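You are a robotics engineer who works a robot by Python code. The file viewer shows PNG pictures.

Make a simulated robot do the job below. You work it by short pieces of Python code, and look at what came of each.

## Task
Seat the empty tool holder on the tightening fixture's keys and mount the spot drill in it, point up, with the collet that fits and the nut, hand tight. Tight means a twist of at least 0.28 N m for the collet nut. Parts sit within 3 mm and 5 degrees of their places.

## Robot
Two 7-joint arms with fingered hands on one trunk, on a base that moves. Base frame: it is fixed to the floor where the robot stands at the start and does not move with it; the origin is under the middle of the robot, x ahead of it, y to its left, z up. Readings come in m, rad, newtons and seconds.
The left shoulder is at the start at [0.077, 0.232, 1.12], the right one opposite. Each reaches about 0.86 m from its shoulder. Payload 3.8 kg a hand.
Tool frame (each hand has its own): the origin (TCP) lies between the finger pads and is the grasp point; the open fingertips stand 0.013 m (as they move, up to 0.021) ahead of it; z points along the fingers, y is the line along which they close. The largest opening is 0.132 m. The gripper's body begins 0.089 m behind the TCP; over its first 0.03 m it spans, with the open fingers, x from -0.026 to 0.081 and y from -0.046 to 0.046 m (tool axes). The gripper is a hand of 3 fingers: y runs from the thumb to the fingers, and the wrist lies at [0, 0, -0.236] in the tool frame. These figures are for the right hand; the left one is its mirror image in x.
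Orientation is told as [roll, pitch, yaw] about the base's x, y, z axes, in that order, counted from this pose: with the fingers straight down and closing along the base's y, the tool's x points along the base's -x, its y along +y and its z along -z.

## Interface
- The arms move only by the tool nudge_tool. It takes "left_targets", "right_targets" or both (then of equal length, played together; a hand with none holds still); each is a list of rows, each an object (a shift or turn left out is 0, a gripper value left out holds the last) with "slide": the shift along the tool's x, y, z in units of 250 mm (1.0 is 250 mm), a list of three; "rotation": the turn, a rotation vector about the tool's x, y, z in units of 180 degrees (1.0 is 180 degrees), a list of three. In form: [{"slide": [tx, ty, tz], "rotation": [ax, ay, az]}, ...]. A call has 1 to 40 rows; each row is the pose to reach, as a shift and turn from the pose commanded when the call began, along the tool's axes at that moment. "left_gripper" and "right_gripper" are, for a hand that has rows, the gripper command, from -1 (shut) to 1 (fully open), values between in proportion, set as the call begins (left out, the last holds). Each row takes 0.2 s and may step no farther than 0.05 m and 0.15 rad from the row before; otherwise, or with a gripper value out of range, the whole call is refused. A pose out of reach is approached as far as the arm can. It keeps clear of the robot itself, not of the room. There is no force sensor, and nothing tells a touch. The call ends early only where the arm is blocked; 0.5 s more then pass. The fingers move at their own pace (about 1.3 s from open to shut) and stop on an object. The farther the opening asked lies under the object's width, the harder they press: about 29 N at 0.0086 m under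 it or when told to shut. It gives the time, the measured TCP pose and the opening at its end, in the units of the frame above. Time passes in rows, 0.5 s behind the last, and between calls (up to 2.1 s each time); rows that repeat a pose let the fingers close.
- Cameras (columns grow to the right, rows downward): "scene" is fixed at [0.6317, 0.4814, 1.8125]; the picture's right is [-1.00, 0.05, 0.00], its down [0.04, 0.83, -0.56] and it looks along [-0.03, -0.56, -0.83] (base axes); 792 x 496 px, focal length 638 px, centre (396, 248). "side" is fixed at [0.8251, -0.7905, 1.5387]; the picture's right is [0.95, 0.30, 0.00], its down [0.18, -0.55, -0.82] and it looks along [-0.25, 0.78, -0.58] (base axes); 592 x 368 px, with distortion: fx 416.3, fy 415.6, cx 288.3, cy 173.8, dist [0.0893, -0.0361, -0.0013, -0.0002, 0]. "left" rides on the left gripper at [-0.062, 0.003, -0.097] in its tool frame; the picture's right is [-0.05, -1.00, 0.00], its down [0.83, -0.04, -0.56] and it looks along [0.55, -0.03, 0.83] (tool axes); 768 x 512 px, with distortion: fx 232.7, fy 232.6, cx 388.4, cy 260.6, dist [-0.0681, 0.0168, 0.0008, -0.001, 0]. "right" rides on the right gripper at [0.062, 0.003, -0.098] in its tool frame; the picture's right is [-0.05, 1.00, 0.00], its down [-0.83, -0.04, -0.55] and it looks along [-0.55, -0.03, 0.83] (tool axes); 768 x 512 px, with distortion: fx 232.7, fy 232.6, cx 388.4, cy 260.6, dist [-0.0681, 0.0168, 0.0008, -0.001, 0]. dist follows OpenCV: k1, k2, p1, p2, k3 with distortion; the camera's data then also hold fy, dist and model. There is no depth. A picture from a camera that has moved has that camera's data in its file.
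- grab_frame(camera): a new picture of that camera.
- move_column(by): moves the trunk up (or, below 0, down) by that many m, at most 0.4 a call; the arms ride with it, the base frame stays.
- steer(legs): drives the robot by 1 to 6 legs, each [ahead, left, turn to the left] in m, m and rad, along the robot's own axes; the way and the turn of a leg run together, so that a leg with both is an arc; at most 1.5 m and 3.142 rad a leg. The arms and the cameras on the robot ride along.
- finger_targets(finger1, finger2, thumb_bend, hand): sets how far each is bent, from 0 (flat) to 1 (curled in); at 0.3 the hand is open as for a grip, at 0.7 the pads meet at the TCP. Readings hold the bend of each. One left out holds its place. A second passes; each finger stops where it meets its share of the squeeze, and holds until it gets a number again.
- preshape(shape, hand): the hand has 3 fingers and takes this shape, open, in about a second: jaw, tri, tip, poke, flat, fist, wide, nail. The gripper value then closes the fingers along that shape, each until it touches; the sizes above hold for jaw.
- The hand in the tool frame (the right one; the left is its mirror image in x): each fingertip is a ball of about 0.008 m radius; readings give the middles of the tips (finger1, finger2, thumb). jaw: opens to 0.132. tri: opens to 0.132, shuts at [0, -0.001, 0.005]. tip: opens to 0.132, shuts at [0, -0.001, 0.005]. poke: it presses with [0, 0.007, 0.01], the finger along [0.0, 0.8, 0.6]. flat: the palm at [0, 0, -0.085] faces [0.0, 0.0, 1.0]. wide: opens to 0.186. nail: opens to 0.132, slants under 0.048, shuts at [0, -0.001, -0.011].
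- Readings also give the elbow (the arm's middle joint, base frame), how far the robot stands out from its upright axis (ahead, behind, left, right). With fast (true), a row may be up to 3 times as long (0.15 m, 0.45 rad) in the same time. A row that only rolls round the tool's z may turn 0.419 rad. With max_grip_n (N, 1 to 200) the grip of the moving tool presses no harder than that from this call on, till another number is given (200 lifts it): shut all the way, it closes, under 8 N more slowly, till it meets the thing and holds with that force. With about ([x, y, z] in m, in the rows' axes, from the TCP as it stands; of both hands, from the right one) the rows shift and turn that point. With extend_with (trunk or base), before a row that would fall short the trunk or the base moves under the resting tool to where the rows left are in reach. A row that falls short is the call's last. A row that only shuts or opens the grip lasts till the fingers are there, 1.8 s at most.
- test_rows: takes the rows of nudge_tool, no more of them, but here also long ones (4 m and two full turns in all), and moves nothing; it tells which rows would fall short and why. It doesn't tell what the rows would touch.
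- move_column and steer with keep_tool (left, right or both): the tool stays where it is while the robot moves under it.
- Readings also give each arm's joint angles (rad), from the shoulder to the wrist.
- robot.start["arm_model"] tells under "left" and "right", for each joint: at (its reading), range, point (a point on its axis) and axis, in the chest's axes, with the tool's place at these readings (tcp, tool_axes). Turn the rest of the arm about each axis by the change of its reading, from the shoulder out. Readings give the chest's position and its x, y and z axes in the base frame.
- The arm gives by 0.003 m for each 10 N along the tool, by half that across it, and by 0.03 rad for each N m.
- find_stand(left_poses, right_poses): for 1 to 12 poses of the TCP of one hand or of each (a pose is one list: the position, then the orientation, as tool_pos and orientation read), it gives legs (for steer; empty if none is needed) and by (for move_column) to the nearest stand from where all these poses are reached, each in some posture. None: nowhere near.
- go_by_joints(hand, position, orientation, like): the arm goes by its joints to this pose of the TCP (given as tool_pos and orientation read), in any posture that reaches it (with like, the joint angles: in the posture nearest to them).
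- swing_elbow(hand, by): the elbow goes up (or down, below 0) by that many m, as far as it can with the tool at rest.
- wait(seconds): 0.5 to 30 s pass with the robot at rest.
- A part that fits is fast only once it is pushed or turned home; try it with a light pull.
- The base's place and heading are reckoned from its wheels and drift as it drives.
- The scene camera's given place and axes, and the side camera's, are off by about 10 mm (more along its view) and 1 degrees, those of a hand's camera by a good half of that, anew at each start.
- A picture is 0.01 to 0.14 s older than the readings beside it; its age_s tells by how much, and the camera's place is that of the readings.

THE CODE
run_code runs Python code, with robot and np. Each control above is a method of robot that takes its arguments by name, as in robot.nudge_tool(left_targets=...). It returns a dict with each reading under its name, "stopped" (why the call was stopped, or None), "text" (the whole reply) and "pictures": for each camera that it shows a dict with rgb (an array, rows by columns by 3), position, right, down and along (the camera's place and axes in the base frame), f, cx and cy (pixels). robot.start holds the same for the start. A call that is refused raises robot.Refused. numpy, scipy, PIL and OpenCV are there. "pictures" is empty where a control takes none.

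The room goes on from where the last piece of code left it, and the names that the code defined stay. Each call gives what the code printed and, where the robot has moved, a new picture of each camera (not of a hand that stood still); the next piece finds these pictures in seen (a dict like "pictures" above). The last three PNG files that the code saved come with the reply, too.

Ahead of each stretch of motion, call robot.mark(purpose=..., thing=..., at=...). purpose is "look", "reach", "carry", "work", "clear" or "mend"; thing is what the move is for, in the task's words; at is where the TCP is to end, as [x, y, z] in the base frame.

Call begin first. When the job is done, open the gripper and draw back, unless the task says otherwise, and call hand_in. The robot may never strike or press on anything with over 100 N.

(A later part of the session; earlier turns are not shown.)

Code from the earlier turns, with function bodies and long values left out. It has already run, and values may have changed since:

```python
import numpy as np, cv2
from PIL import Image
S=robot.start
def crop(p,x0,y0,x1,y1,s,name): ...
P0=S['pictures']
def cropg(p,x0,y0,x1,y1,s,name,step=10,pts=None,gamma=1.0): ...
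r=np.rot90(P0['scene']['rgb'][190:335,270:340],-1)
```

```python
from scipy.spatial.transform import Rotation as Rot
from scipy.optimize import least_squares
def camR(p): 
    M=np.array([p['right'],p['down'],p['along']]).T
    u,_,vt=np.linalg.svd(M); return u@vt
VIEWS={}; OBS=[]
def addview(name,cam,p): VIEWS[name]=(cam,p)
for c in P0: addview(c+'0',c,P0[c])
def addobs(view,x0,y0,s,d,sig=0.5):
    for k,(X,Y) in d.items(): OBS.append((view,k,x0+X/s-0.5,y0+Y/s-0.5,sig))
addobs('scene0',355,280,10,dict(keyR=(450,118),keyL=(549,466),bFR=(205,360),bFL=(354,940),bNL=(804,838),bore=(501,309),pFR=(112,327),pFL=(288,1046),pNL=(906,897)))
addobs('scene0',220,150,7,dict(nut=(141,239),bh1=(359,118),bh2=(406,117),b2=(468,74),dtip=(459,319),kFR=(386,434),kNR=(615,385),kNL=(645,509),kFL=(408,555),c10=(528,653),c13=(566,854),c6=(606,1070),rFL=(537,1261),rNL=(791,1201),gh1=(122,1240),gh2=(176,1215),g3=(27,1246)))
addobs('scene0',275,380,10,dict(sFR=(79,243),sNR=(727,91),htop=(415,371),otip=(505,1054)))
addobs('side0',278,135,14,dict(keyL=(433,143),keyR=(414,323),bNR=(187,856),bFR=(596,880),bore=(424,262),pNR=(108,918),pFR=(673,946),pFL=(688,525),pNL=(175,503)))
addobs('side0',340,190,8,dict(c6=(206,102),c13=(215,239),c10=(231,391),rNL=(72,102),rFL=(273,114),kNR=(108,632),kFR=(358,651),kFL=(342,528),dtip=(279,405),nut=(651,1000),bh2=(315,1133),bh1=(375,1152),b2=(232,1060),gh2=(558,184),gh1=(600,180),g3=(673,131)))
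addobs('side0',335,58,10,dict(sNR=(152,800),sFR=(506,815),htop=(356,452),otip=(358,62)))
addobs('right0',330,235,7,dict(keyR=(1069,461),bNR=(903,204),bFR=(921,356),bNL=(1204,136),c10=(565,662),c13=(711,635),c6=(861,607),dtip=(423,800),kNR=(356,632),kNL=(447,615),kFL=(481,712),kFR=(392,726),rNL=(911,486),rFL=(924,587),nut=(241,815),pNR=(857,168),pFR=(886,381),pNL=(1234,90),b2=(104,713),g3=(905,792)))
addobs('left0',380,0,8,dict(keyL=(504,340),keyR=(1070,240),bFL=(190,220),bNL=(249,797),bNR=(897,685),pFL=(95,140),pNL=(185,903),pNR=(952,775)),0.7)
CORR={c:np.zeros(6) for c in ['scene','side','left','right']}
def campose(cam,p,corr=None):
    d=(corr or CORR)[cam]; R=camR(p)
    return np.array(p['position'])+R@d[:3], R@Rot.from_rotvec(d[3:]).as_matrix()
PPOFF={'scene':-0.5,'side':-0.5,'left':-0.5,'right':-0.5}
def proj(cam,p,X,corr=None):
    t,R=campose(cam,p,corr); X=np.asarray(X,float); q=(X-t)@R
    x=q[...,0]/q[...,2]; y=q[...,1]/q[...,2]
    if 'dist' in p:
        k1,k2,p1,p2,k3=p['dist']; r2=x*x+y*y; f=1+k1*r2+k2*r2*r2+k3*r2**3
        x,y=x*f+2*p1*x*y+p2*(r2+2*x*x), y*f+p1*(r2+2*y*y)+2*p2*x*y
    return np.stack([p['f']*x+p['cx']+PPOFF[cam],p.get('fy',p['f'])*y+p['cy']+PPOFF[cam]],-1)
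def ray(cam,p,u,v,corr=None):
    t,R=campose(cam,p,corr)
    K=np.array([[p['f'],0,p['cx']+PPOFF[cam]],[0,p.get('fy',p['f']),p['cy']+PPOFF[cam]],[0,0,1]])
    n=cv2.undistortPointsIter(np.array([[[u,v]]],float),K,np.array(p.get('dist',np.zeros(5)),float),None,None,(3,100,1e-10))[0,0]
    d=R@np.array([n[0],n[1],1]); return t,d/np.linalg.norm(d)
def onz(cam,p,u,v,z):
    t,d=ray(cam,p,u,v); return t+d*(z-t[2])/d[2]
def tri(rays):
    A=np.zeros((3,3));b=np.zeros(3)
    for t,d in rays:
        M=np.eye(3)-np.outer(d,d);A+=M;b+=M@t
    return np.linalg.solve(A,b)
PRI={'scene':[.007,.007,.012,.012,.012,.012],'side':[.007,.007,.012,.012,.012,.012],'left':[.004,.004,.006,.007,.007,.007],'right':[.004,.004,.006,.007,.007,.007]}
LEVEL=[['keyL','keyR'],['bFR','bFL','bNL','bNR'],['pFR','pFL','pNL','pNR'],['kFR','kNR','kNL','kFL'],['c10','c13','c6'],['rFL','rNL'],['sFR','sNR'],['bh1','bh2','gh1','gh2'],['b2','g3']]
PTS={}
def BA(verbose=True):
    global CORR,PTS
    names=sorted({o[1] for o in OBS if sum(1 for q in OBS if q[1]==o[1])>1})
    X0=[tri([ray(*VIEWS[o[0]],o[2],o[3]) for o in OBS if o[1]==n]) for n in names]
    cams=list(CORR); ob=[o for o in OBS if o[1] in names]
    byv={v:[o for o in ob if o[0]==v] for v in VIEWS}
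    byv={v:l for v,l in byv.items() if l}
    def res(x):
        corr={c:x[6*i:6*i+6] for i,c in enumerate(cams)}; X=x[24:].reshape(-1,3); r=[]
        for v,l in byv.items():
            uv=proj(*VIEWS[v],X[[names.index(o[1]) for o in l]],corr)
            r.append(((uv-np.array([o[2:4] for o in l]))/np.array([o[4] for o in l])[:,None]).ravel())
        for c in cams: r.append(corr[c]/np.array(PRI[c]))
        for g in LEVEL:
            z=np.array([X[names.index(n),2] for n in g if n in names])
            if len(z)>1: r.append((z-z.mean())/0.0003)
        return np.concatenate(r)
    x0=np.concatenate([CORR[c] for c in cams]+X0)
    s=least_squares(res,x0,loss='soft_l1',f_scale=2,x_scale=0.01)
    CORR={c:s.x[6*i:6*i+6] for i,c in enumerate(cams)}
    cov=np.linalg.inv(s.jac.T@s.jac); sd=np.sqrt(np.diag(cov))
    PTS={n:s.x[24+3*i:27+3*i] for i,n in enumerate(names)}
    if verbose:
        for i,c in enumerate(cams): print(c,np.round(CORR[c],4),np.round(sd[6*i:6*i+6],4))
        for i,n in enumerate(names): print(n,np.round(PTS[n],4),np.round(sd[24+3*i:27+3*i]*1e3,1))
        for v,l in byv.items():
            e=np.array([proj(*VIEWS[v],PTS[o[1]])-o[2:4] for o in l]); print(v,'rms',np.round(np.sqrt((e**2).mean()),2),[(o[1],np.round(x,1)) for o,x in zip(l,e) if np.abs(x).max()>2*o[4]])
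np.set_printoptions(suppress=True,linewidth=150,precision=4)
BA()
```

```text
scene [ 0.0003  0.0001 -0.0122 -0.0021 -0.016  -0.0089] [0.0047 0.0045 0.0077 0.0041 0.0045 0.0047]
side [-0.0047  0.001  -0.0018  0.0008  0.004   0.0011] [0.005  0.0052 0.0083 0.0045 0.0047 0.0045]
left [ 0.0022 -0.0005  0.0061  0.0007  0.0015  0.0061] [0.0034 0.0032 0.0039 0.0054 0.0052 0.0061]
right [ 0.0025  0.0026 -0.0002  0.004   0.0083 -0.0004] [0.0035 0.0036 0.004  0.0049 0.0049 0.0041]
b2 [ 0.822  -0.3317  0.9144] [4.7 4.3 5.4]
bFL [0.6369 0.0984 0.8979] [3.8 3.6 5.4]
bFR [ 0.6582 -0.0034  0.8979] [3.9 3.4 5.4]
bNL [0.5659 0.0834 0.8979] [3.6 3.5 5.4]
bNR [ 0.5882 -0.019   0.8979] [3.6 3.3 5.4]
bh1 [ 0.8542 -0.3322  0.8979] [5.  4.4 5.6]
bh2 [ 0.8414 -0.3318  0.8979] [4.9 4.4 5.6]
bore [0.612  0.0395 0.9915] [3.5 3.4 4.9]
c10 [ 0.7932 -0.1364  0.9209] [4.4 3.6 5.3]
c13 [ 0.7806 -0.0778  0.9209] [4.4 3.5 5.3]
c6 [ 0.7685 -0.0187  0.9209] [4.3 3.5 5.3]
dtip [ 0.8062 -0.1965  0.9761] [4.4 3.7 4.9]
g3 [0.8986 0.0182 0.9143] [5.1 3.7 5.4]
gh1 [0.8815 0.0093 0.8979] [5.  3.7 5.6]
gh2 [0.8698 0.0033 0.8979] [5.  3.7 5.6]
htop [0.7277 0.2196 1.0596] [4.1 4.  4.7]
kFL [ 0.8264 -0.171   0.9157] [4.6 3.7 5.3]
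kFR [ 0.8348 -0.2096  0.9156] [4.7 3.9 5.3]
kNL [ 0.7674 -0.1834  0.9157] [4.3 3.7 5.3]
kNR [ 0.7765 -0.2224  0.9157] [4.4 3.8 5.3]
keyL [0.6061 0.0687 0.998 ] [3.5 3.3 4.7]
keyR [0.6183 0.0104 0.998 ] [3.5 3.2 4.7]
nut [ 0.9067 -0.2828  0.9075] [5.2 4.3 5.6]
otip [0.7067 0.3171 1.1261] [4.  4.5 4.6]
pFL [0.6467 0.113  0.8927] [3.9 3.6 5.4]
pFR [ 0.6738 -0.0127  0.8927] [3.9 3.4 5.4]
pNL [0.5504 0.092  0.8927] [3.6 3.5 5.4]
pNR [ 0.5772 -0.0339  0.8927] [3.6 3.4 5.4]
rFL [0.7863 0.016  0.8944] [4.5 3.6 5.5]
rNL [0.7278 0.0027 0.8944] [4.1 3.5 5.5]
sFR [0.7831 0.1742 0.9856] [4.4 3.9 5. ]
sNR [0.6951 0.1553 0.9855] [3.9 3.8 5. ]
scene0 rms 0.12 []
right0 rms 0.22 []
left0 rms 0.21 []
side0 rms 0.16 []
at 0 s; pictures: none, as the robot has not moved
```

```python
sc=('scene',P0['scene']); sd=('side',P0['side']); rt=('right',P0['right']); lf=('left',P0['left'])
def px(x0,y0,s,X,Y): return x0+X/s-0.5,y0+Y/s-0.5
def circ(c,r,z,n=48):
    a=np.linspace(0,2*np.pi,n,endpoint=False); return np.stack([c[0]+r*np.cos(a),c[1]+r*np.sin(a),np.full(n,z)],1)
for z in (0.996,1.0,1.004):
    pts=[onz(*sc,*px(275,380,10,X,Y),z) for X,Y in [(241,422),(220,550),(283,548),(643,465),(703,468),(686,598),(632,585),(450,757),(300,715),(600,312),(620,700)]]
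    print(z,np.round(np.array(pts)[:,:2]-PTS['htop'][:2],4).tolist())
for X,Y in [(289,372),(542,365),(420,247),(410,495)]: print('top',onz(*sc,*px(275,380,10,X,Y),PTS['htop'][2])-PTS['htop'])
for X,Y in [(340,310),(661,305),(245,315),(760,312)]: print('bore',onz(*sc,*px(355,280,10,X,Y),PTS['bore'][2])-PTS['bore'])
for X,Y in [(494,437),(590,415),(609,510),(512,532)]: print('key',onz(*sc,*px(355,280,10,X,Y),PTS['bore'][2]+0.003)-PTS['bore'])
for X,Y in [(478,660),(580,650),(504,655),(553,651)]: print('c10',onz(*sc,*px(220,150,7,X,Y),PTS['c10'][2])-PTS['c10'])
for X,Y in [(536,857),(598,851)]: print('c13',onz(*sc,*px(220,150,7,X,Y),PTS['c13'][2])-PTS['c13'])
for X,Y in [(590,1071),(623,1068)]: print('c6',onz(*sc,*px(220,150,7,X,Y),PTS['c6'][2])-PTS['c6'])
for X,Y in [(68,272),(237,272),(108,242),(173,238)]: print('nut',onz(*sc,*px(220,150,7,X,Y),0.900)-PTS['nut'])
for X,Y in [(467,478),(517,472)]: print('drill',onz(*sc,*px(220,150,7,X,Y),0.9157))
h=PTS['htop']
allp=np.concatenate([circ(h,0.016,h[2]),circ(h,0.0315,1.0015),circ(h,0.0315,0.9855),circ(h,0.016,1.0015)])
cropg(P0['scene'],275,380,380,496,10,'a.png',pts=proj(*sc,allp))
cropg(P0['side'],335,58,400,180,10,'b.png',gamma=0.7,pts=proj(*sd,allp))
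print('table', tri([ray(*sd,*px(335,58,10,125,1122)),(PTS['sNR'],np.array([0,0,1.]))]), tri([ray(*sd,*px(340,190,8,98,722)),(PTS['kNR'],np.array([0,0,1.]))]), tri([ray(*sd,*px(278,135,14,671,991)),(PTS['pFR'],np.array([0,0,1.]))]))
```

```text
0.996 [[0.0305, -0.0163], [0.0323, 0.0007], [0.0241, 0.0007], [-0.0227, -0.0088], [-0.0306, -0.0081], [-0.0287, 0.009], [-0.0216, 0.0071], [0.0012, 0.0285], [0.0208, 0.0225], [-0.0166, -0.0297], [-0.0204, 0.0219]]
1.0 [[0.0299, -0.0149], [0.0317, 0.002], [0.0235, 0.002], [-0.0231, -0.0074], [-0.031, -0.0068], [-0.029, 0.0102], [-0.022, 0.0083], [0.0008, 0.0296], [0.0202, 0.0237], [-0.017, -0.0282], [-0.0208, 0.0231]]
1.004 [[0.0293, -0.0135], [0.0311, 0.0033], [0.0229, 0.0033], [-0.0235, -0.0061], [-0.0313, -0.0054], [-0.0293, 0.0115], [-0.0224, 0.0096], [0.0003, 0.0308], [0.0196, 0.0249], [-0.0174, -0.0268], [-0.0211, 0.0243]]
top [ 0.0152 -0.0004  0.    ]
top [-0.0158 -0.0003  0.    ]
top [-0.0002 -0.0157  0.    ]
top [-0.0002  0.0154  0.    ]
bore [ 0.0236 -0.0007  0.    ]
bore [-0.0236  0.0001  0.    ]
bore [ 0.0376 -0.0003  0.    ]
bore [-0.0381  0.0018 -0.    ]
key [0.0018 0.0225 0.003 ]
key [-0.0123  0.0194  0.003 ]
key [-0.0143  0.0348  0.003 ]
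key [-0.0002  0.0379  0.003 ]
c10 [ 0.0123  0.0017 -0.    ]
c10 [-0.0126 -0.0004  0.    ]
c10 [ 0.006   0.0005 -0.    ]
c10 [-0.0059 -0.0003  0.    ]
c13 [0.0074 0.0006 0.    ]
c13 [-0.0073 -0.0005  0.    ]
c6 [0.0037 0.0001 0.    ]
c6 [-0.0038 -0.0004  0.    ]
nut [ 0.0204  0.0043 -0.0075]
nut [-0.0248  0.0059 -0.0075]
nut [ 0.0108 -0.0057 -0.0075]
nut [-0.0065 -0.0065 -0.0075]
drill [ 0.8129 -0.1943  0.9157]
drill [ 0.8003 -0.1958  0.9157]
table [0.6955 0.1553 0.883 ] [ 0.7767 -0.2224  0.8828] [ 0.6741 -0.0127  0.8834]
at 0 s; pictures: a.png, b.png
```

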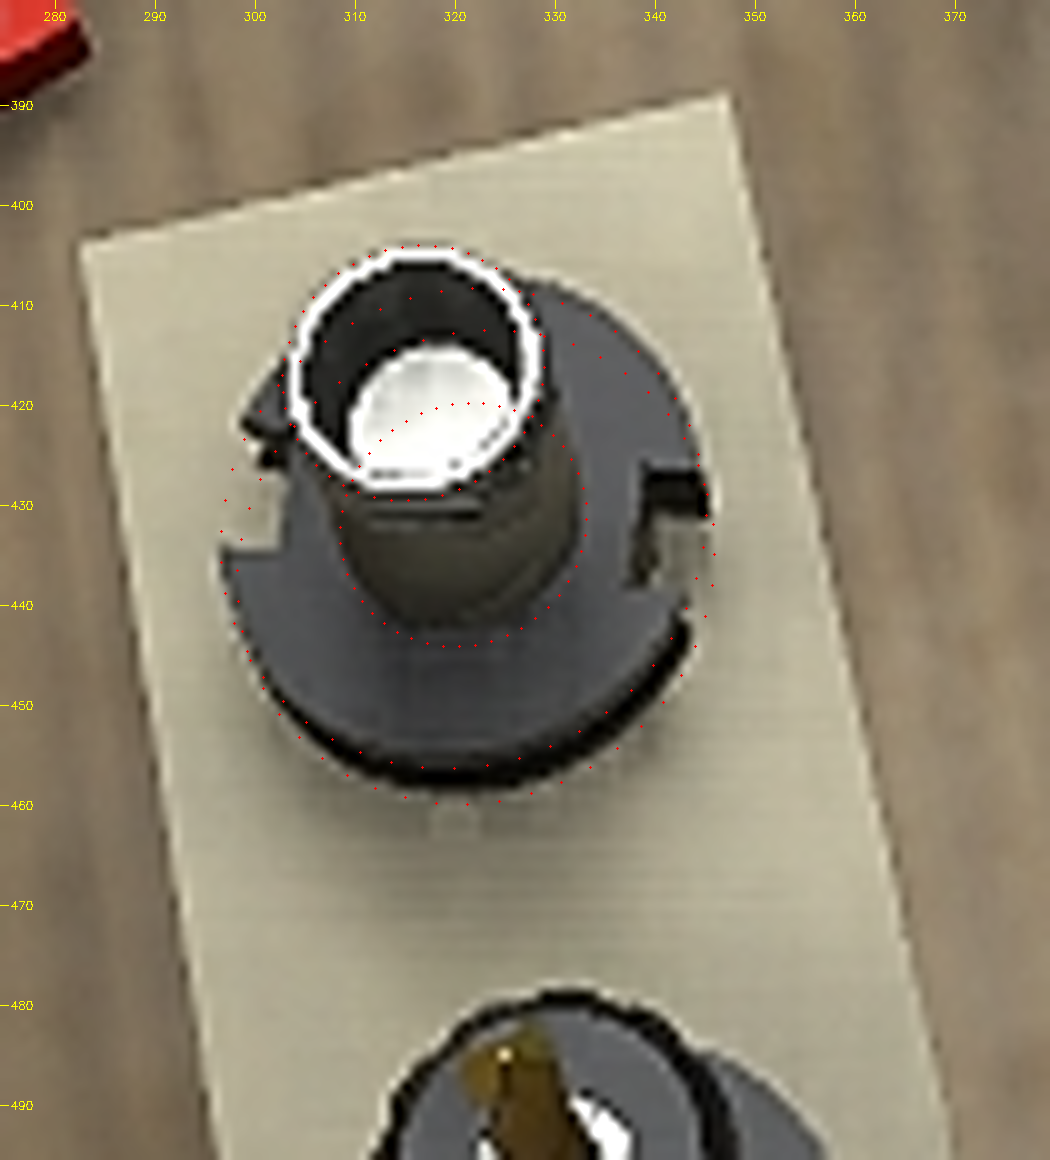

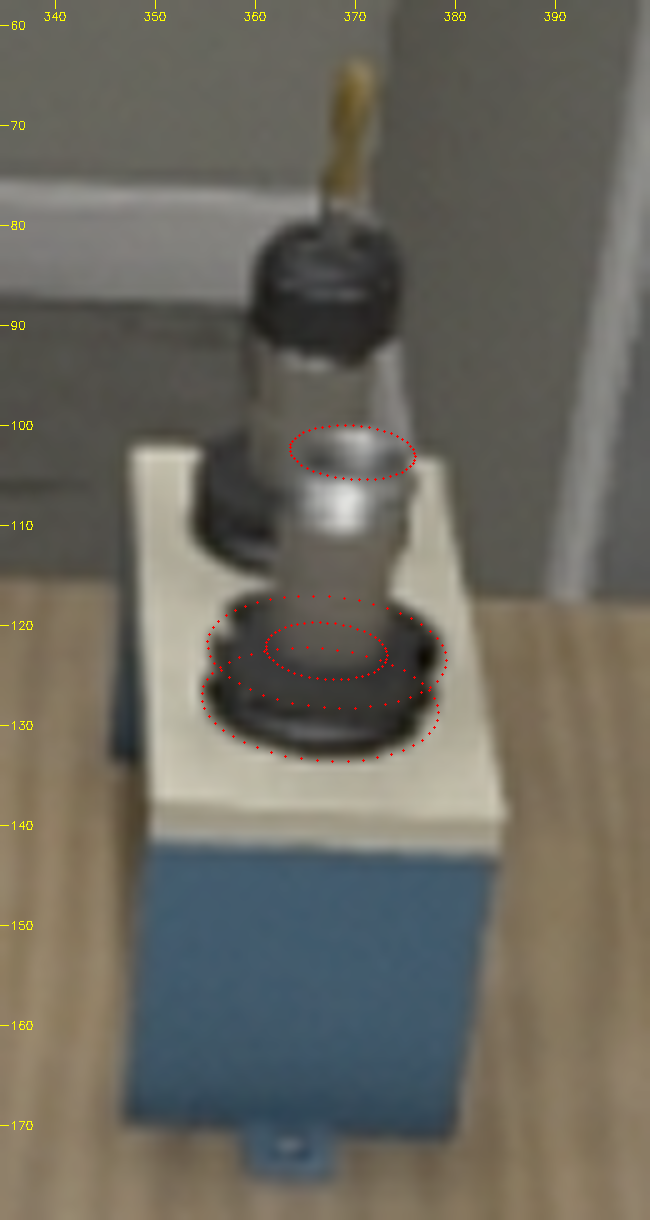

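```python
for uv in [(381,2),(470,245),(560,490)]: print(onz(*sc,*uv,0.883))
for uv in [(194,366),(230,245),(267,114)]: print(onz(*sd,*uv,0.883))
for uv in [(127,100),(130,490)]: print('back',onz(*sc,*uv,0.883))
def pose(p,yaw,roll=0,pitch=0): return [float(p[0]),float(p[1]),float(p[2]),roll,pitch,float(yaw)]
F=PTS['bore']
for yl in [(0.6,-0.63),(0,-1.23),(-0.6,-1.83)]:
  for yr in (0,0.6):
    L=[pose([.7277,.2196,1.04],yl[0]),pose([.7277,.2196,1.16],yl[0]),pose([F[0],F[1],1.16],yl[1]),pose([F[0],F[1],1.045],yl[1])]
    R=[pose([.793,-.136,.912],yr),pose([.806,-.196,.955],yr),pose([.907,-.283,.897],yr),pose([F[0],F[1],1.17],yr),pose([F[0],F[1],1.065],yr)]
    r=robot.find_stand(left_poses=L,right_poses=R)
    print(yl,yr,{k:v for k,v in r.items() if k not in('pictures',)} if r else r)
```

```text
[ 0.6344 -0.858   0.883 ]
[ 0.4881 -0.1467  0.883 ]
[0.401  0.2747 0.883 ]
[ 0.5624 -0.4749  0.883 ]
[ 0.5061 -0.2071  0.883 ]
[0.3734 0.4023 0.883 ]
back [ 1.1772 -0.5424  0.883 ]
back [1.0094 0.2555 0.883 ]
(0.6, -0.63) 0 {'stopped': None, 'text': 'legs: [[0.3, 0.0, 0.0], [0.0, 0.0, 0.262]]\nby: 0.0', 'legs': [[0.3, 0.0, 0.0], [0.0, 0.0, 0.262]], 'by': 0.0}
(0.6, -0.63) 0.6 {'stopped': None, 'text': 'legs: [[0.3, 0.0, 0.0], [0.0, 0.0, 0.262]]\nby: 0.0', 'legs': [[0.3, 0.0, 0.0], [0.0, 0.0, 0.262]], 'by': 0.0}
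(0, -1.23) 0 {'stopped': None, 'text': 'legs: [[0.3, 0.0, 0.0], [0.0, 0.0, 0.262]]\nby: 0.0', 'legs': [[0.3, 0.0, 0.0], [0.0, 0.0, 0.262]], 'by': 0.0}
(0, -1.23) 0.6 {'stopped': None, 'text': 'legs: [[0.3, 0.0, 0.0], [0.0, 0.0, 0.262]]\nby: 0.0', 'legs': [[0.3, 0.0, 0.0], [0.0, 0.0, 0.262]], 'by': 0.0}
(-0.6, -1.83) 0 {'stopped': None, 'text': 'legs: [[0.3, 0.0, 0.0], [0.0, 0.0, 0.262]]\nby: 0.0', 'legs': [[0.3, 0.0, 0.0], [0.0, 0.0, 0.262]], 'by': 0.0}
(-0.6, -1.83) 0.6 {'stopped': None, 'text': 'legs: [[0.3, 0.0, 0.0], [0.0, 0.0, 0.262]]\nby: 0.0', 'legs': [[0.3, 0.0, 0.0], [0.0, 0.0, 0.262]], 'by': 0.0}
at 0 s; pictures: scene, side
```

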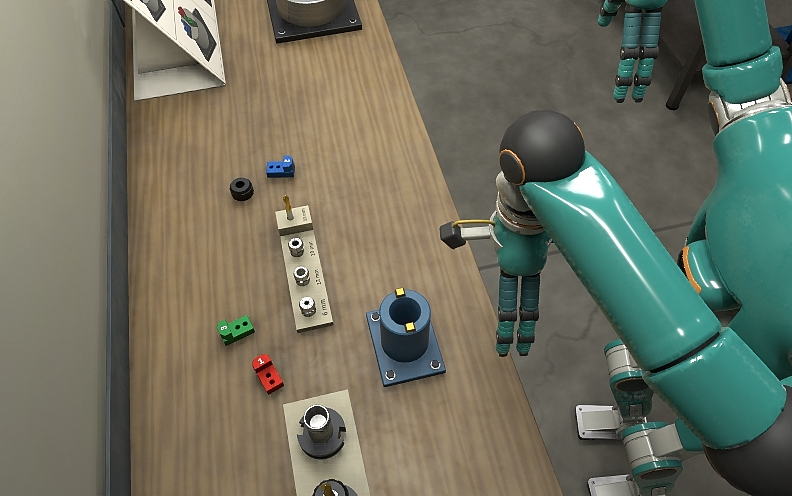

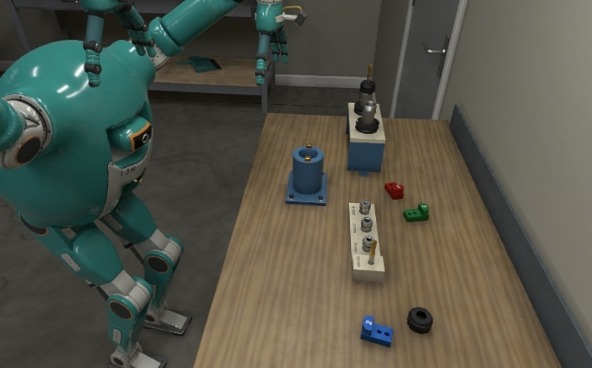

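```python
AM=S['arm_model']
R0=np.diag([-1.,1,-1])
def Rori(o): return Rot.from_euler('xyz',o).as_matrix()@R0
def ori(R): return Rot.from_matrix(R@R0.T).as_euler('xyz')
def fk_chest(hand,q):
    m=AM[hand]; R=np.eye(3); t=np.zeros(3); pts=[];axs=[]
    for i in range(7):
        a=np.array(m['axis'][i]);a=a/np.linalg.norm(a); p=np.array(m['point'][i])
        pts.append(R@p+t); axs.append(R@a)
        Ri=Rot.from_rotvec(a*(q[i]-m['at'][i])).as_matrix()
        t=R@(p-Ri@p)+t; R=R@Ri
    return R@np.array(m['tcp'])+t, R@np.array(m['tool_axes']).T, np.array(pts),np.array(axs)
def chest(r): return np.array(r['chest position']),np.array(r['chest axes']).T
def fk(hand,q,ch):
    p,R,pts,axs=fk_chest(hand,q); c,C=ch
    return c+C@p, C@R, c+pts@C.T, axs@C.T
ch0=chest(S)
for h in('left','right'):
    p,R,pts,_=fk(h,S[h+'_joint angles'],ch0); print(p,S[h+'_tool_pos'],ori(R),pts[3])
def ik(hand,p,R,ch,q0,w=0.0,iters=60):
    rg=np.array(AM[hand]['range']); q=np.array(q0,float)
    for it in range(iters):
        pp,RR,pts,axs=fk(hand,q,ch)
        e=np.concatenate([p-pp,0.3*Rot.from_matrix(R@RR.T).as_rotvec()])
        J=np.concatenate([np.cross(axs,pp-pts).T,0.3*axs.T])
        free=np.ones(7,bool)
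        for k in range(3):
            Jf=J*free; Ji=Jf.T@np.linalg.inv(Jf@Jf.T+1e-4*np.eye(6))
            mid=rg.mean(1);half=(rg[:,1]-rg[:,0])/2
            dq=Ji@e+w*(it<iters-10)*(np.eye(7)*free-Ji@Jf)@(-((q-mid)/half)**7)
            hit=((q+dq<rg[:,0])|(q+dq>rg[:,1]))&free
            if not hit.any(): break
            free&=~hit
        n=np.abs(dq).max()
        if n>0.3: dq*=0.3/n
        q=np.clip(q+dq,rg[:,0],rg[:,1])
        if w==0 and np.linalg.norm(e)<1e-5: break
    return q,np.linalg.norm(e)
def chest_at(x,y,th):
    Rz=Rot.from_euler('z',th).as_matrix(); return np.array([x,y,0])+Rz@(ch0[0]+[0.0037,0,0]),Rz@ch0[1]
for st in [(0.3,0,0.262),(0.27,-0.04,0.21),(0.28,-0.08,0.21),(0.25,-0.06,0.21)]:
    ch=chest_at(*st); print('stand',st)
    for h,nm,p,yaw in [('left','hold',[.7277,.2196,1.04],0),('left','holdup',[.7277,.2196,1.16],0),('left','fixup',[F[0],F[1],1.16],-1.2),('left','fix',[F[0],F[1],1.045],-1.2),
        ('right','col',[.793,-.136,.912],0.2),('right','nut',[.907,-.283,.897],0.2),('right','fixup',[F[0],F[1],1.17],0.2),('right','fix',[F[0],F[1],1.065],0.2)]:
        q,e=ik(h,np.array(p),Rori([0,0,yaw]),ch,S[h+'_joint angles'],w=0.3)
        print('  ',h,nm,np.round(q,2),round(e,4),np.round(fk(h,q,ch)[2][3],2))
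for uv in [(152,135),(146,170),(130,200),(185,245),(150,275)]:
    t,d=ray(*sd,*uv); print(uv,t+d*(0-t[1])/d[1])
```

```text
[0.4946 0.1141 1.1652] [0.4945, 0.1128, 1.1654] [-0.0006 -0.0005  0.0007] [0.3267 0.3387 1.2971]
[ 0.3236 -0.1827  1.2616] [0.324, -0.1835, 1.2623] [ 0.0023  0.0003 -0.0012] [ 0.1727 -0.3956  1.351 ]
stand (0.3, 0, 0.262)
   left hold [ 2.38  1.06 -1.53  1.77 -1.1   1.57 -0.63] 0.0 [0.53 0.44 1.26]
   left holdup [ 2.61  1.01 -1.55  1.5  -0.94  1.78 -0.76] 0.0 [0.51 0.41 1.32]
   left fixup [ 2.63  0.7  -1.22  1.71 -0.85  1.73 -1.33] 0.0 [0.55 0.32 1.33]
   left fix [ 2.45  0.69 -1.29  1.96 -1.04  1.53 -1.21] 0.0 [0.58 0.34 1.28]
   right col [ 0.01  2.36  1.29  1.52 -0.82  2.    2.47] 0.3663 [ 0.57 -0.39  1.32]
   right nut [-0.64  2.36  0.72  1.44 -0.99  1.17  1.86] 0.0 [ 0.65 -0.39  1.23]
   right fixup [ 0.15  2.56  1.03  1.91 -0.45  1.46  2.59] 0.0877 [ 0.55 -0.34  1.36]
   right fix [ 0.07  2.56  0.93  2.13 -0.53  1.2   2.59] 0.0874 [ 0.57 -0.34  1.35]
stand (0.27, -0.04, 0.21)
   left hold [ 2.36  1.15 -1.58  1.7  -1.12  1.59 -0.76] 0.0 [0.5  0.42 1.26]
   left holdup [ 2.6   1.08 -1.63  1.42 -0.97  1.8  -0.88] 0.0 [0.49 0.38 1.31]
   left fixup [ 2.61  0.85 -1.3   1.73 -0.86  1.74 -1.43] 0.0 [0.52 0.32 1.33]
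   left fix [ 2.42  0.85 -1.34  1.99 -1.04  1.54 -1.31] 0.0 [0.55 0.33 1.28]
   right col [ 0.01  2.57  1.29  1.52 -0.77  2.    2.54] 0.3797 [ 0.52 -0.39  1.35]
   right nut [-0.86  2.56  0.98  1.2  -0.98  1.25  1.85] 0.0 [ 0.64 -0.39  1.21]
   right fixup [ 0.01  2.56  1.29  1.58 -0.52  2.    2.59] 0.2055 [ 0.52 -0.39  1.35]
   right fix [ 0.06  2.56  1.04  2.1  -0.57  1.19  2.59] 0.1257 [ 0.52 -0.39  1.35]
stand (0.28, -0.08, 0.21)
   left hold [ 2.35  1.26 -1.58  1.73 -1.14  1.61 -0.83] 0.0 [0.49 0.4  1.25]
   left holdup [ 2.6   1.18 -1.64  1.45 -0.99  1.83 -0.94] 0.0 [0.48 0.37 1.31]
   left fixup [ 2.6   0.98 -1.3   1.82 -0.84  1.75 -1.46] 0.0 [0.52 0.31 1.32]
   left fix [ 2.41  0.98 -1.34  2.08 -1.03  1.54 -1.35] 0.0 [0.54 0.33 1.27]
   right col [-0.59  2.49  1.04  1.93 -1.13  1.08  2.53] 0.0595 [ 0.62 -0.45  1.26]
   right nut [-0.96  2.57  1.22  1.26 -1.13  1.31  2.  ] 0.0 [ 0.66 -0.43  1.2 ]
   right fixup [ 0.01  2.56  1.29  1.57 -0.5   2.    2.59] 0.242 [ 0.53 -0.43  1.35]
   right fix [ 0.01  2.56  1.29  2.01 -0.58  1.4   2.59] 0.1889 [ 0.53 -0.43  1.35]
stand (0.25, -0.06, 0.21)
   left hold [ 2.36  1.15 -1.6   1.6  -1.13  1.6  -0.85] 0.0 [0.49 0.39 1.26]
   left holdup [ 2.6   1.06 -1.68  1.32 -0.99  1.81 -0.98] 0.0 [0.48 0.36 1.31]
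   left fixup [ 2.61  0.89 -1.35  1.7  -0.87  1.75 -1.52] 0.0 [0.5  0.31 1.32]
   left fix [ 2.42  0.9  -1.38  1.95 -1.05  1.54 -1.4 ] 0.0 [0.53 0.33 1.27]
   right col [-0.61  2.48  1.03  1.85 -1.12  1.1   2.44] 0.0592 [ 0.59 -0.43  1.25]
   right nut [-0.49  2.31  0.69  1.65 -1.07  1.02  1.99] 0.0951 [ 0.56 -0.48  1.25]
   right fixup [ 0.01  2.56  1.29  1.57 -0.54  2.    2.59] 0.2254 [ 0.5  -0.41  1.35]
   right fix [ 0.01  2.56  1.29  2.   -0.62  1.4   2.59] 0.1825 [ 0.5  -0.41  1.35]
(152, 135) [ 0.2066 -0.      0.9926]
(146, 170) [0.1624 0.     0.8732]
(130, 200) [0.0807 0.     0.7468]
(185, 245) [0.2403 0.     0.606 ]
(150, 275) [0.0784 0.     0.4152]
at 0 s; pictures: none, as the robot has not moved
```

```python
n_=np.array([np.cos(0.21),np.sin(0.21)]); t_=np.array([-n_[1],n_[0]])
qg=np.array([2.5,0.98,-1.42,1.37,-1.04,1.88,-0.55])
print(fk('right',qg,ch0)[0],ori(fk('right',qg,ch0)[1]))
print('panel',tri([ray(*sd,141,137),ray(*lf,442,347)]))
def ik_yaw(h,p,yaw,ch,q0):
    # position first with free j7
    q=np.array(q0,float); y0=ori(fk(h,q,ch)[1])[2]
    q,e=ik(h,np.array(p),Rori([0,0,y0]),ch,q,w=0.3)
    d=(yaw-y0+np.pi)%(2*np.pi)-np.pi
    q[6]+=d*(1 if h=='left' else -1); q[6]=(q[6]+np.pi)%(2*np.pi)-np.pi
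    return q,e
for nn,tt in [(0.22,-0.16),(0.22,-0.11),(0.245,-0.12),(0.20,-0.13)]:
    xy=nn*n_+tt*t_; ch=chest_at(xy[0],xy[1],0.21); print('stand',nn,tt,xy)
    for h,nm,p,yaw in [('left','hold',[.7277,.2196,1.03],-0.134),('left','holdup',[.7277,.2196,1.16],-0.134),('left','fixup',[F[0],F[1],1.16],-1.365),('left','fix',[F[0],F[1],1.035],-1.365),
        ('right','col',[.793,-.136,.912],0.21),('right','nut',[.907,-.283,.897],0.21),('right','fixup',[F[0],F[1],1.17],0.21),('right','fix',[F[0],F[1],1.065],0.21)]:
        q,e=ik_yaw(h,p,yaw,ch,qg)
        print('  ',h,nm,np.round(q,2),round(e,4),np.round(fk(h,q,ch)[2][3],2))
cropg(P0['scene'],480,200,570,365,7,'a.png',gamma=0.7)
cropg(P0['scene'],590,0,680,110,8,'b.png',gamma=0.7)
cropg(P0['side'],235,0,315,90,10,'c.png',gamma=0.7)
```

```text
[ 0.4957 -0.1148  1.1642] [-0.0051 -0.0062  3.1339]
panel [ 0.1785 -0.0086  0.9869]
stand 0.22 -0.16 [ 0.2485 -0.1106]
   left hold [ 2.32  1.23 -1.62  1.58 -1.16  1.6  -1.1 ] 0.0 [0.47 0.37 1.25]
   left holdup [ 2.59  1.13 -1.72  1.27 -1.02  1.83 -1.24] 0.0 [0.46 0.33 1.31]
   left fixup [ 2.6   1.03 -1.38  1.75 -0.87  1.77 -1.77] 0.0 [0.48 0.3  1.32]
   left fix [ 2.38  1.05 -1.41  2.03 -1.07  1.54 -1.66] 0.0 [0.5  0.32 1.27]
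   right col [ 2.11  1.05 -1.58  1.7  -1.33  1.4   2.64] 0.0 [ 0.68 -0.41  1.19]
   right nut [ 1.99  1.19 -1.59  1.3  -1.32  1.43  2.09] 0.0 [ 0.67 -0.46  1.17]
   right fixup [ 2.66  0.6  -1.37  1.38 -0.89  1.76  3.01] 0.0 [ 0.61 -0.25  1.33]
   right fix [ 2.49  0.62 -1.39  1.64 -1.03  1.57  3.14] 0.0 [ 0.65 -0.26  1.29]
stand 0.22 -0.11 [ 0.2381 -0.0617]
   left hold [ 2.34  1.12 -1.61  1.56 -1.14  1.58 -1.01] 0.0 [0.48 0.39 1.25]
   left holdup [ 2.6   1.03 -1.7   1.25 -0.99  1.81 -1.15] 0.0 [0.47 0.35 1.31]
   left fixup [ 2.61  0.88 -1.37  1.66 -0.88  1.75 -1.72] 0.0 [0.49 0.3  1.33]
   left fix [ 2.4   0.89 -1.41  1.93 -1.07  1.53 -1.6 ] 0.0 [0.52 0.32 1.27]
   right col [ 2.08  1.17 -1.57  1.73 -1.34  1.41  2.55] 0.0 [ 0.66 -0.4   1.19]
   right nut [ 1.96  1.25 -1.58  1.24 -1.32  1.44  1.97] 0.0 [ 0.65 -0.43  1.17]
   right fixup [ 2.64  0.75 -1.37  1.53 -0.88  1.76  3.  ] 0.0 [ 0.61 -0.25  1.33]
   right fix [ 2.47  0.77 -1.39  1.78 -1.03  1.57  3.12] 0.0 [ 0.64 -0.26  1.29]
stand 0.245 -0.12 [ 0.2646 -0.0663]
   left hold [ 2.34  1.2  -1.59  1.68 -1.15  1.58 -0.96] 0.0 [0.49 0.4  1.25]
   left holdup [ 2.6   1.11 -1.66  1.39 -0.99  1.81 -1.09] 0.0 [0.48 0.36 1.31]
   left fixup [ 2.61  0.92 -1.32  1.76 -0.85  1.75 -1.65] 0.0 [0.51 0.31 1.32]
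   left fix [ 2.4   0.93 -1.37  2.03 -1.06  1.52 -1.53] 0.0 [0.54 0.33 1.27]
   right col [ 2.08  1.19 -1.56  1.84 -1.35  1.4   2.64] 0.0 [ 0.68 -0.41  1.19]
   right nut [ 1.95  1.31 -1.57  1.4  -1.33  1.42  2.06] 0.0 [ 0.66 -0.45  1.17]
   right fixup [ 2.65  0.74 -1.32  1.58 -0.86  1.75  3.09] 0.0 [ 0.63 -0.25  1.33]
   right fix [ 2.47  0.75 -1.35  1.83 -1.02  1.57 -3.08] 0.0 [ 0.67 -0.25  1.29]
stand 0.2 -0.13 [ 0.2227 -0.0855]
   left hold [ 2.33  1.12 -1.64  1.47 -1.15  1.59 -1.1 ] 0.0 [0.47 0.37 1.25]
   left holdup [ 2.59  1.02 -1.74  1.15 -1.    1.82 -1.25] 0.0 [0.46 0.32 1.31]
   left fixup [ 2.61  0.92 -1.42  1.63 -0.89  1.76 -1.8 ] 0.0 [0.47 0.29 1.32]
   left fix [ 2.4   0.94 -1.44  1.91 -1.08  1.53 -1.68] 0.0 [0.5  0.31 1.27]
   right col [ 2.09  1.08 -1.58  1.63 -1.32  1.41  2.53] 0.0 [ 0.65 -0.4   1.19]
   right nut [ 1.97  1.16 -1.59  1.14 -1.3   1.45  1.96] 0.0 [ 0.65 -0.43  1.16]
   right fixup [ 2.65  0.68 -1.41  1.41 -0.89  1.76  2.94] 0.0 [ 0.59 -0.25  1.33]
   right fix [ 2.47  0.7  -1.42  1.66 -1.03  1.58  3.07] 0.0 [ 0.63 -0.26  1.28]
at 0 s; pictures: a.png, b.png, c.png
```

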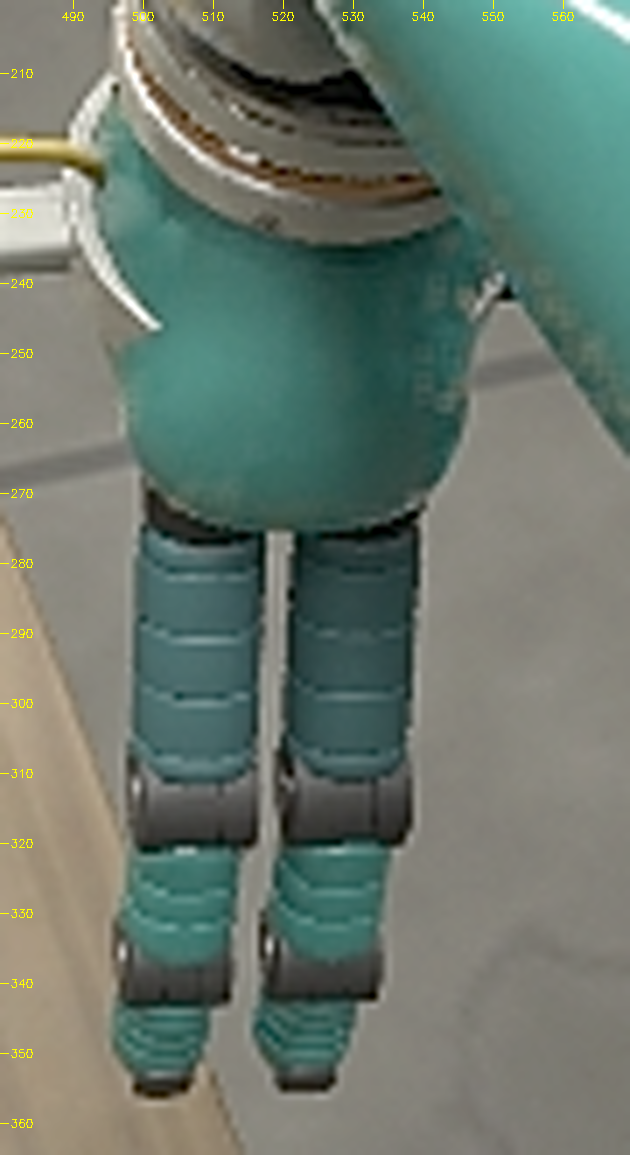

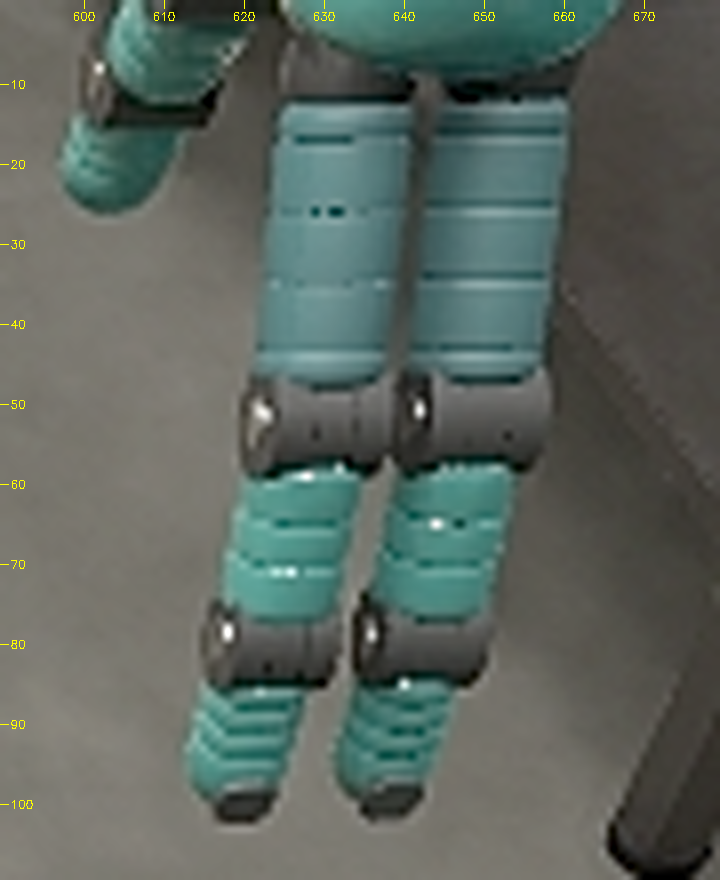

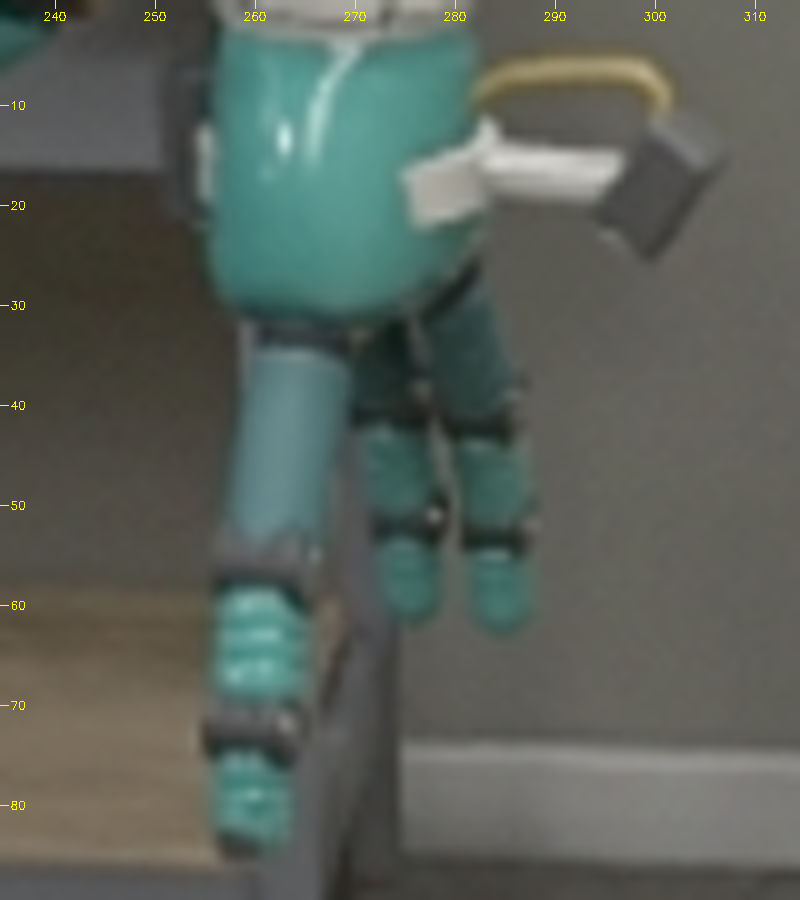

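```python
th=0.209; D=np.array([0.238+0.0037,-0.062])
M=np.array([[np.sin(th),-(1-np.cos(th))],[1-np.cos(th),np.sin(th)]])/th
v=np.linalg.solve(M,D); print(v)
robot.mark(purpose='reach',thing='empty tool holder',at=[0.728,0.220,1.03])
r=robot.steer(legs=[[float(v[0]),float(v[1]),th]])
print(r['text']); last=r
```

```text
[ 0.2343 -0.087 ]
clock: 2.4
left_tool_pos: [0.6976, 0.1529, 1.1674]
left_orientation: [-0.003, 0.0, 0.216]
left_finger_gap: 0.1318
left_shape: jaw
left_bend: [0.3, 0.3, 0.3]
left_fingertips: [[-0.0117, 0.0741, 0.005], [0.0122, 0.0745, 0.0046], [0.0003, -0.075, 0.0038]]
left_joint angles: [2.506, 0.976, -1.422, 1.374, -1.042, 1.878, -0.55]
left_elbow: [0.4884, 0.3391, 1.294]
right_tool_pos: [0.5927, -0.1723, 1.2622]
right_orientation: [0.003, -0.003, 0.212]
right_finger_gap: 0.1321
right_shape: jaw
right_bend: [0.3, 0.3, 0.3]
right_fingertips: [[0.012, 0.0738, 0.0052], [-0.0113, 0.0736, 0.0055], [-0.0005, -0.0747, 0.0039]]
right_joint angles: [0.01, 2.56, 1.292, 1.515, -0.607, 2.002, 2.59]
right_elbow: [0.493, -0.4122, 1.3486]
trunk travel left (down, up): [-0.4, 0.082]
robot x, y, heading: [0.2393, -0.0639, 0.213]
stands out: [0.581, 0.28, 0.406, 0.471]
chest position: [0.2716, -0.0538, 1.1003]
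chest axes: [[0.8944, 0.1928, -0.4036], [-0.2108, 0.9775, -0.0001], [0.3945, 0.0852, 0.9149]]
at 2 s; pictures: scene, right, left, side
```

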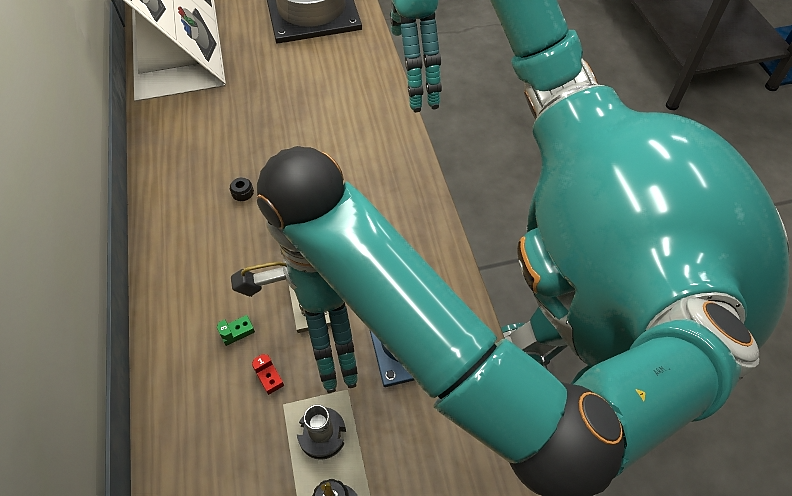

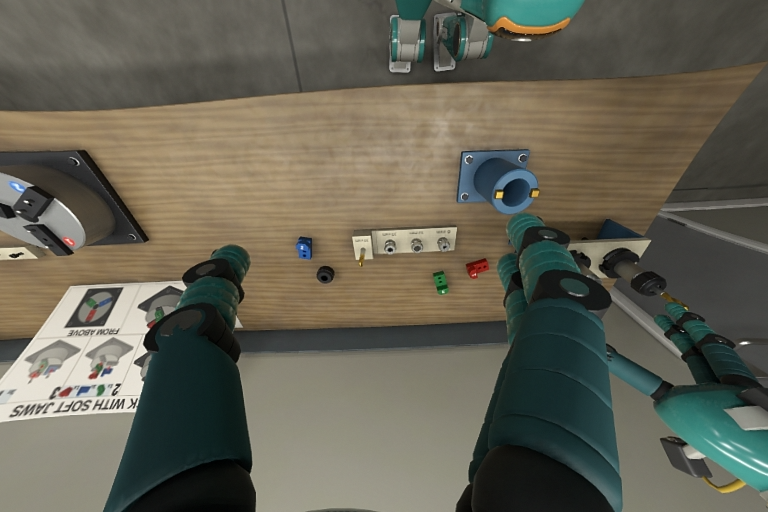

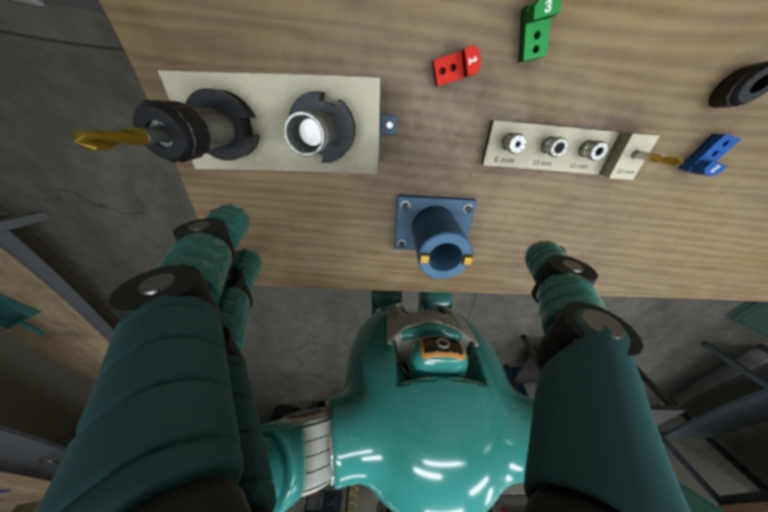

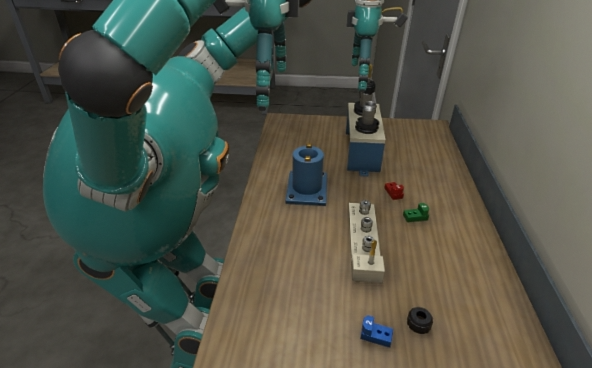

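```python
P1=dict(seen)
addview('left1','left',P1['left']); addview('right1','right',P1['right'])
def predict(view): return np.array([proj(*VIEWS[view],X) for X in PTS.values()])
cropg(P1['left'],270,60,490,290,5,'a.png',pts=predict('left1'))
cropg(P1['left'],470,0,768,200,5,'b.png',pts=predict('left1'))
cropg(P1['right'],290,140,550,300,6,'c.png',pts=predict('right1'))
```

```text
at 2 s; pictures: a.png, b.png, c.png
```

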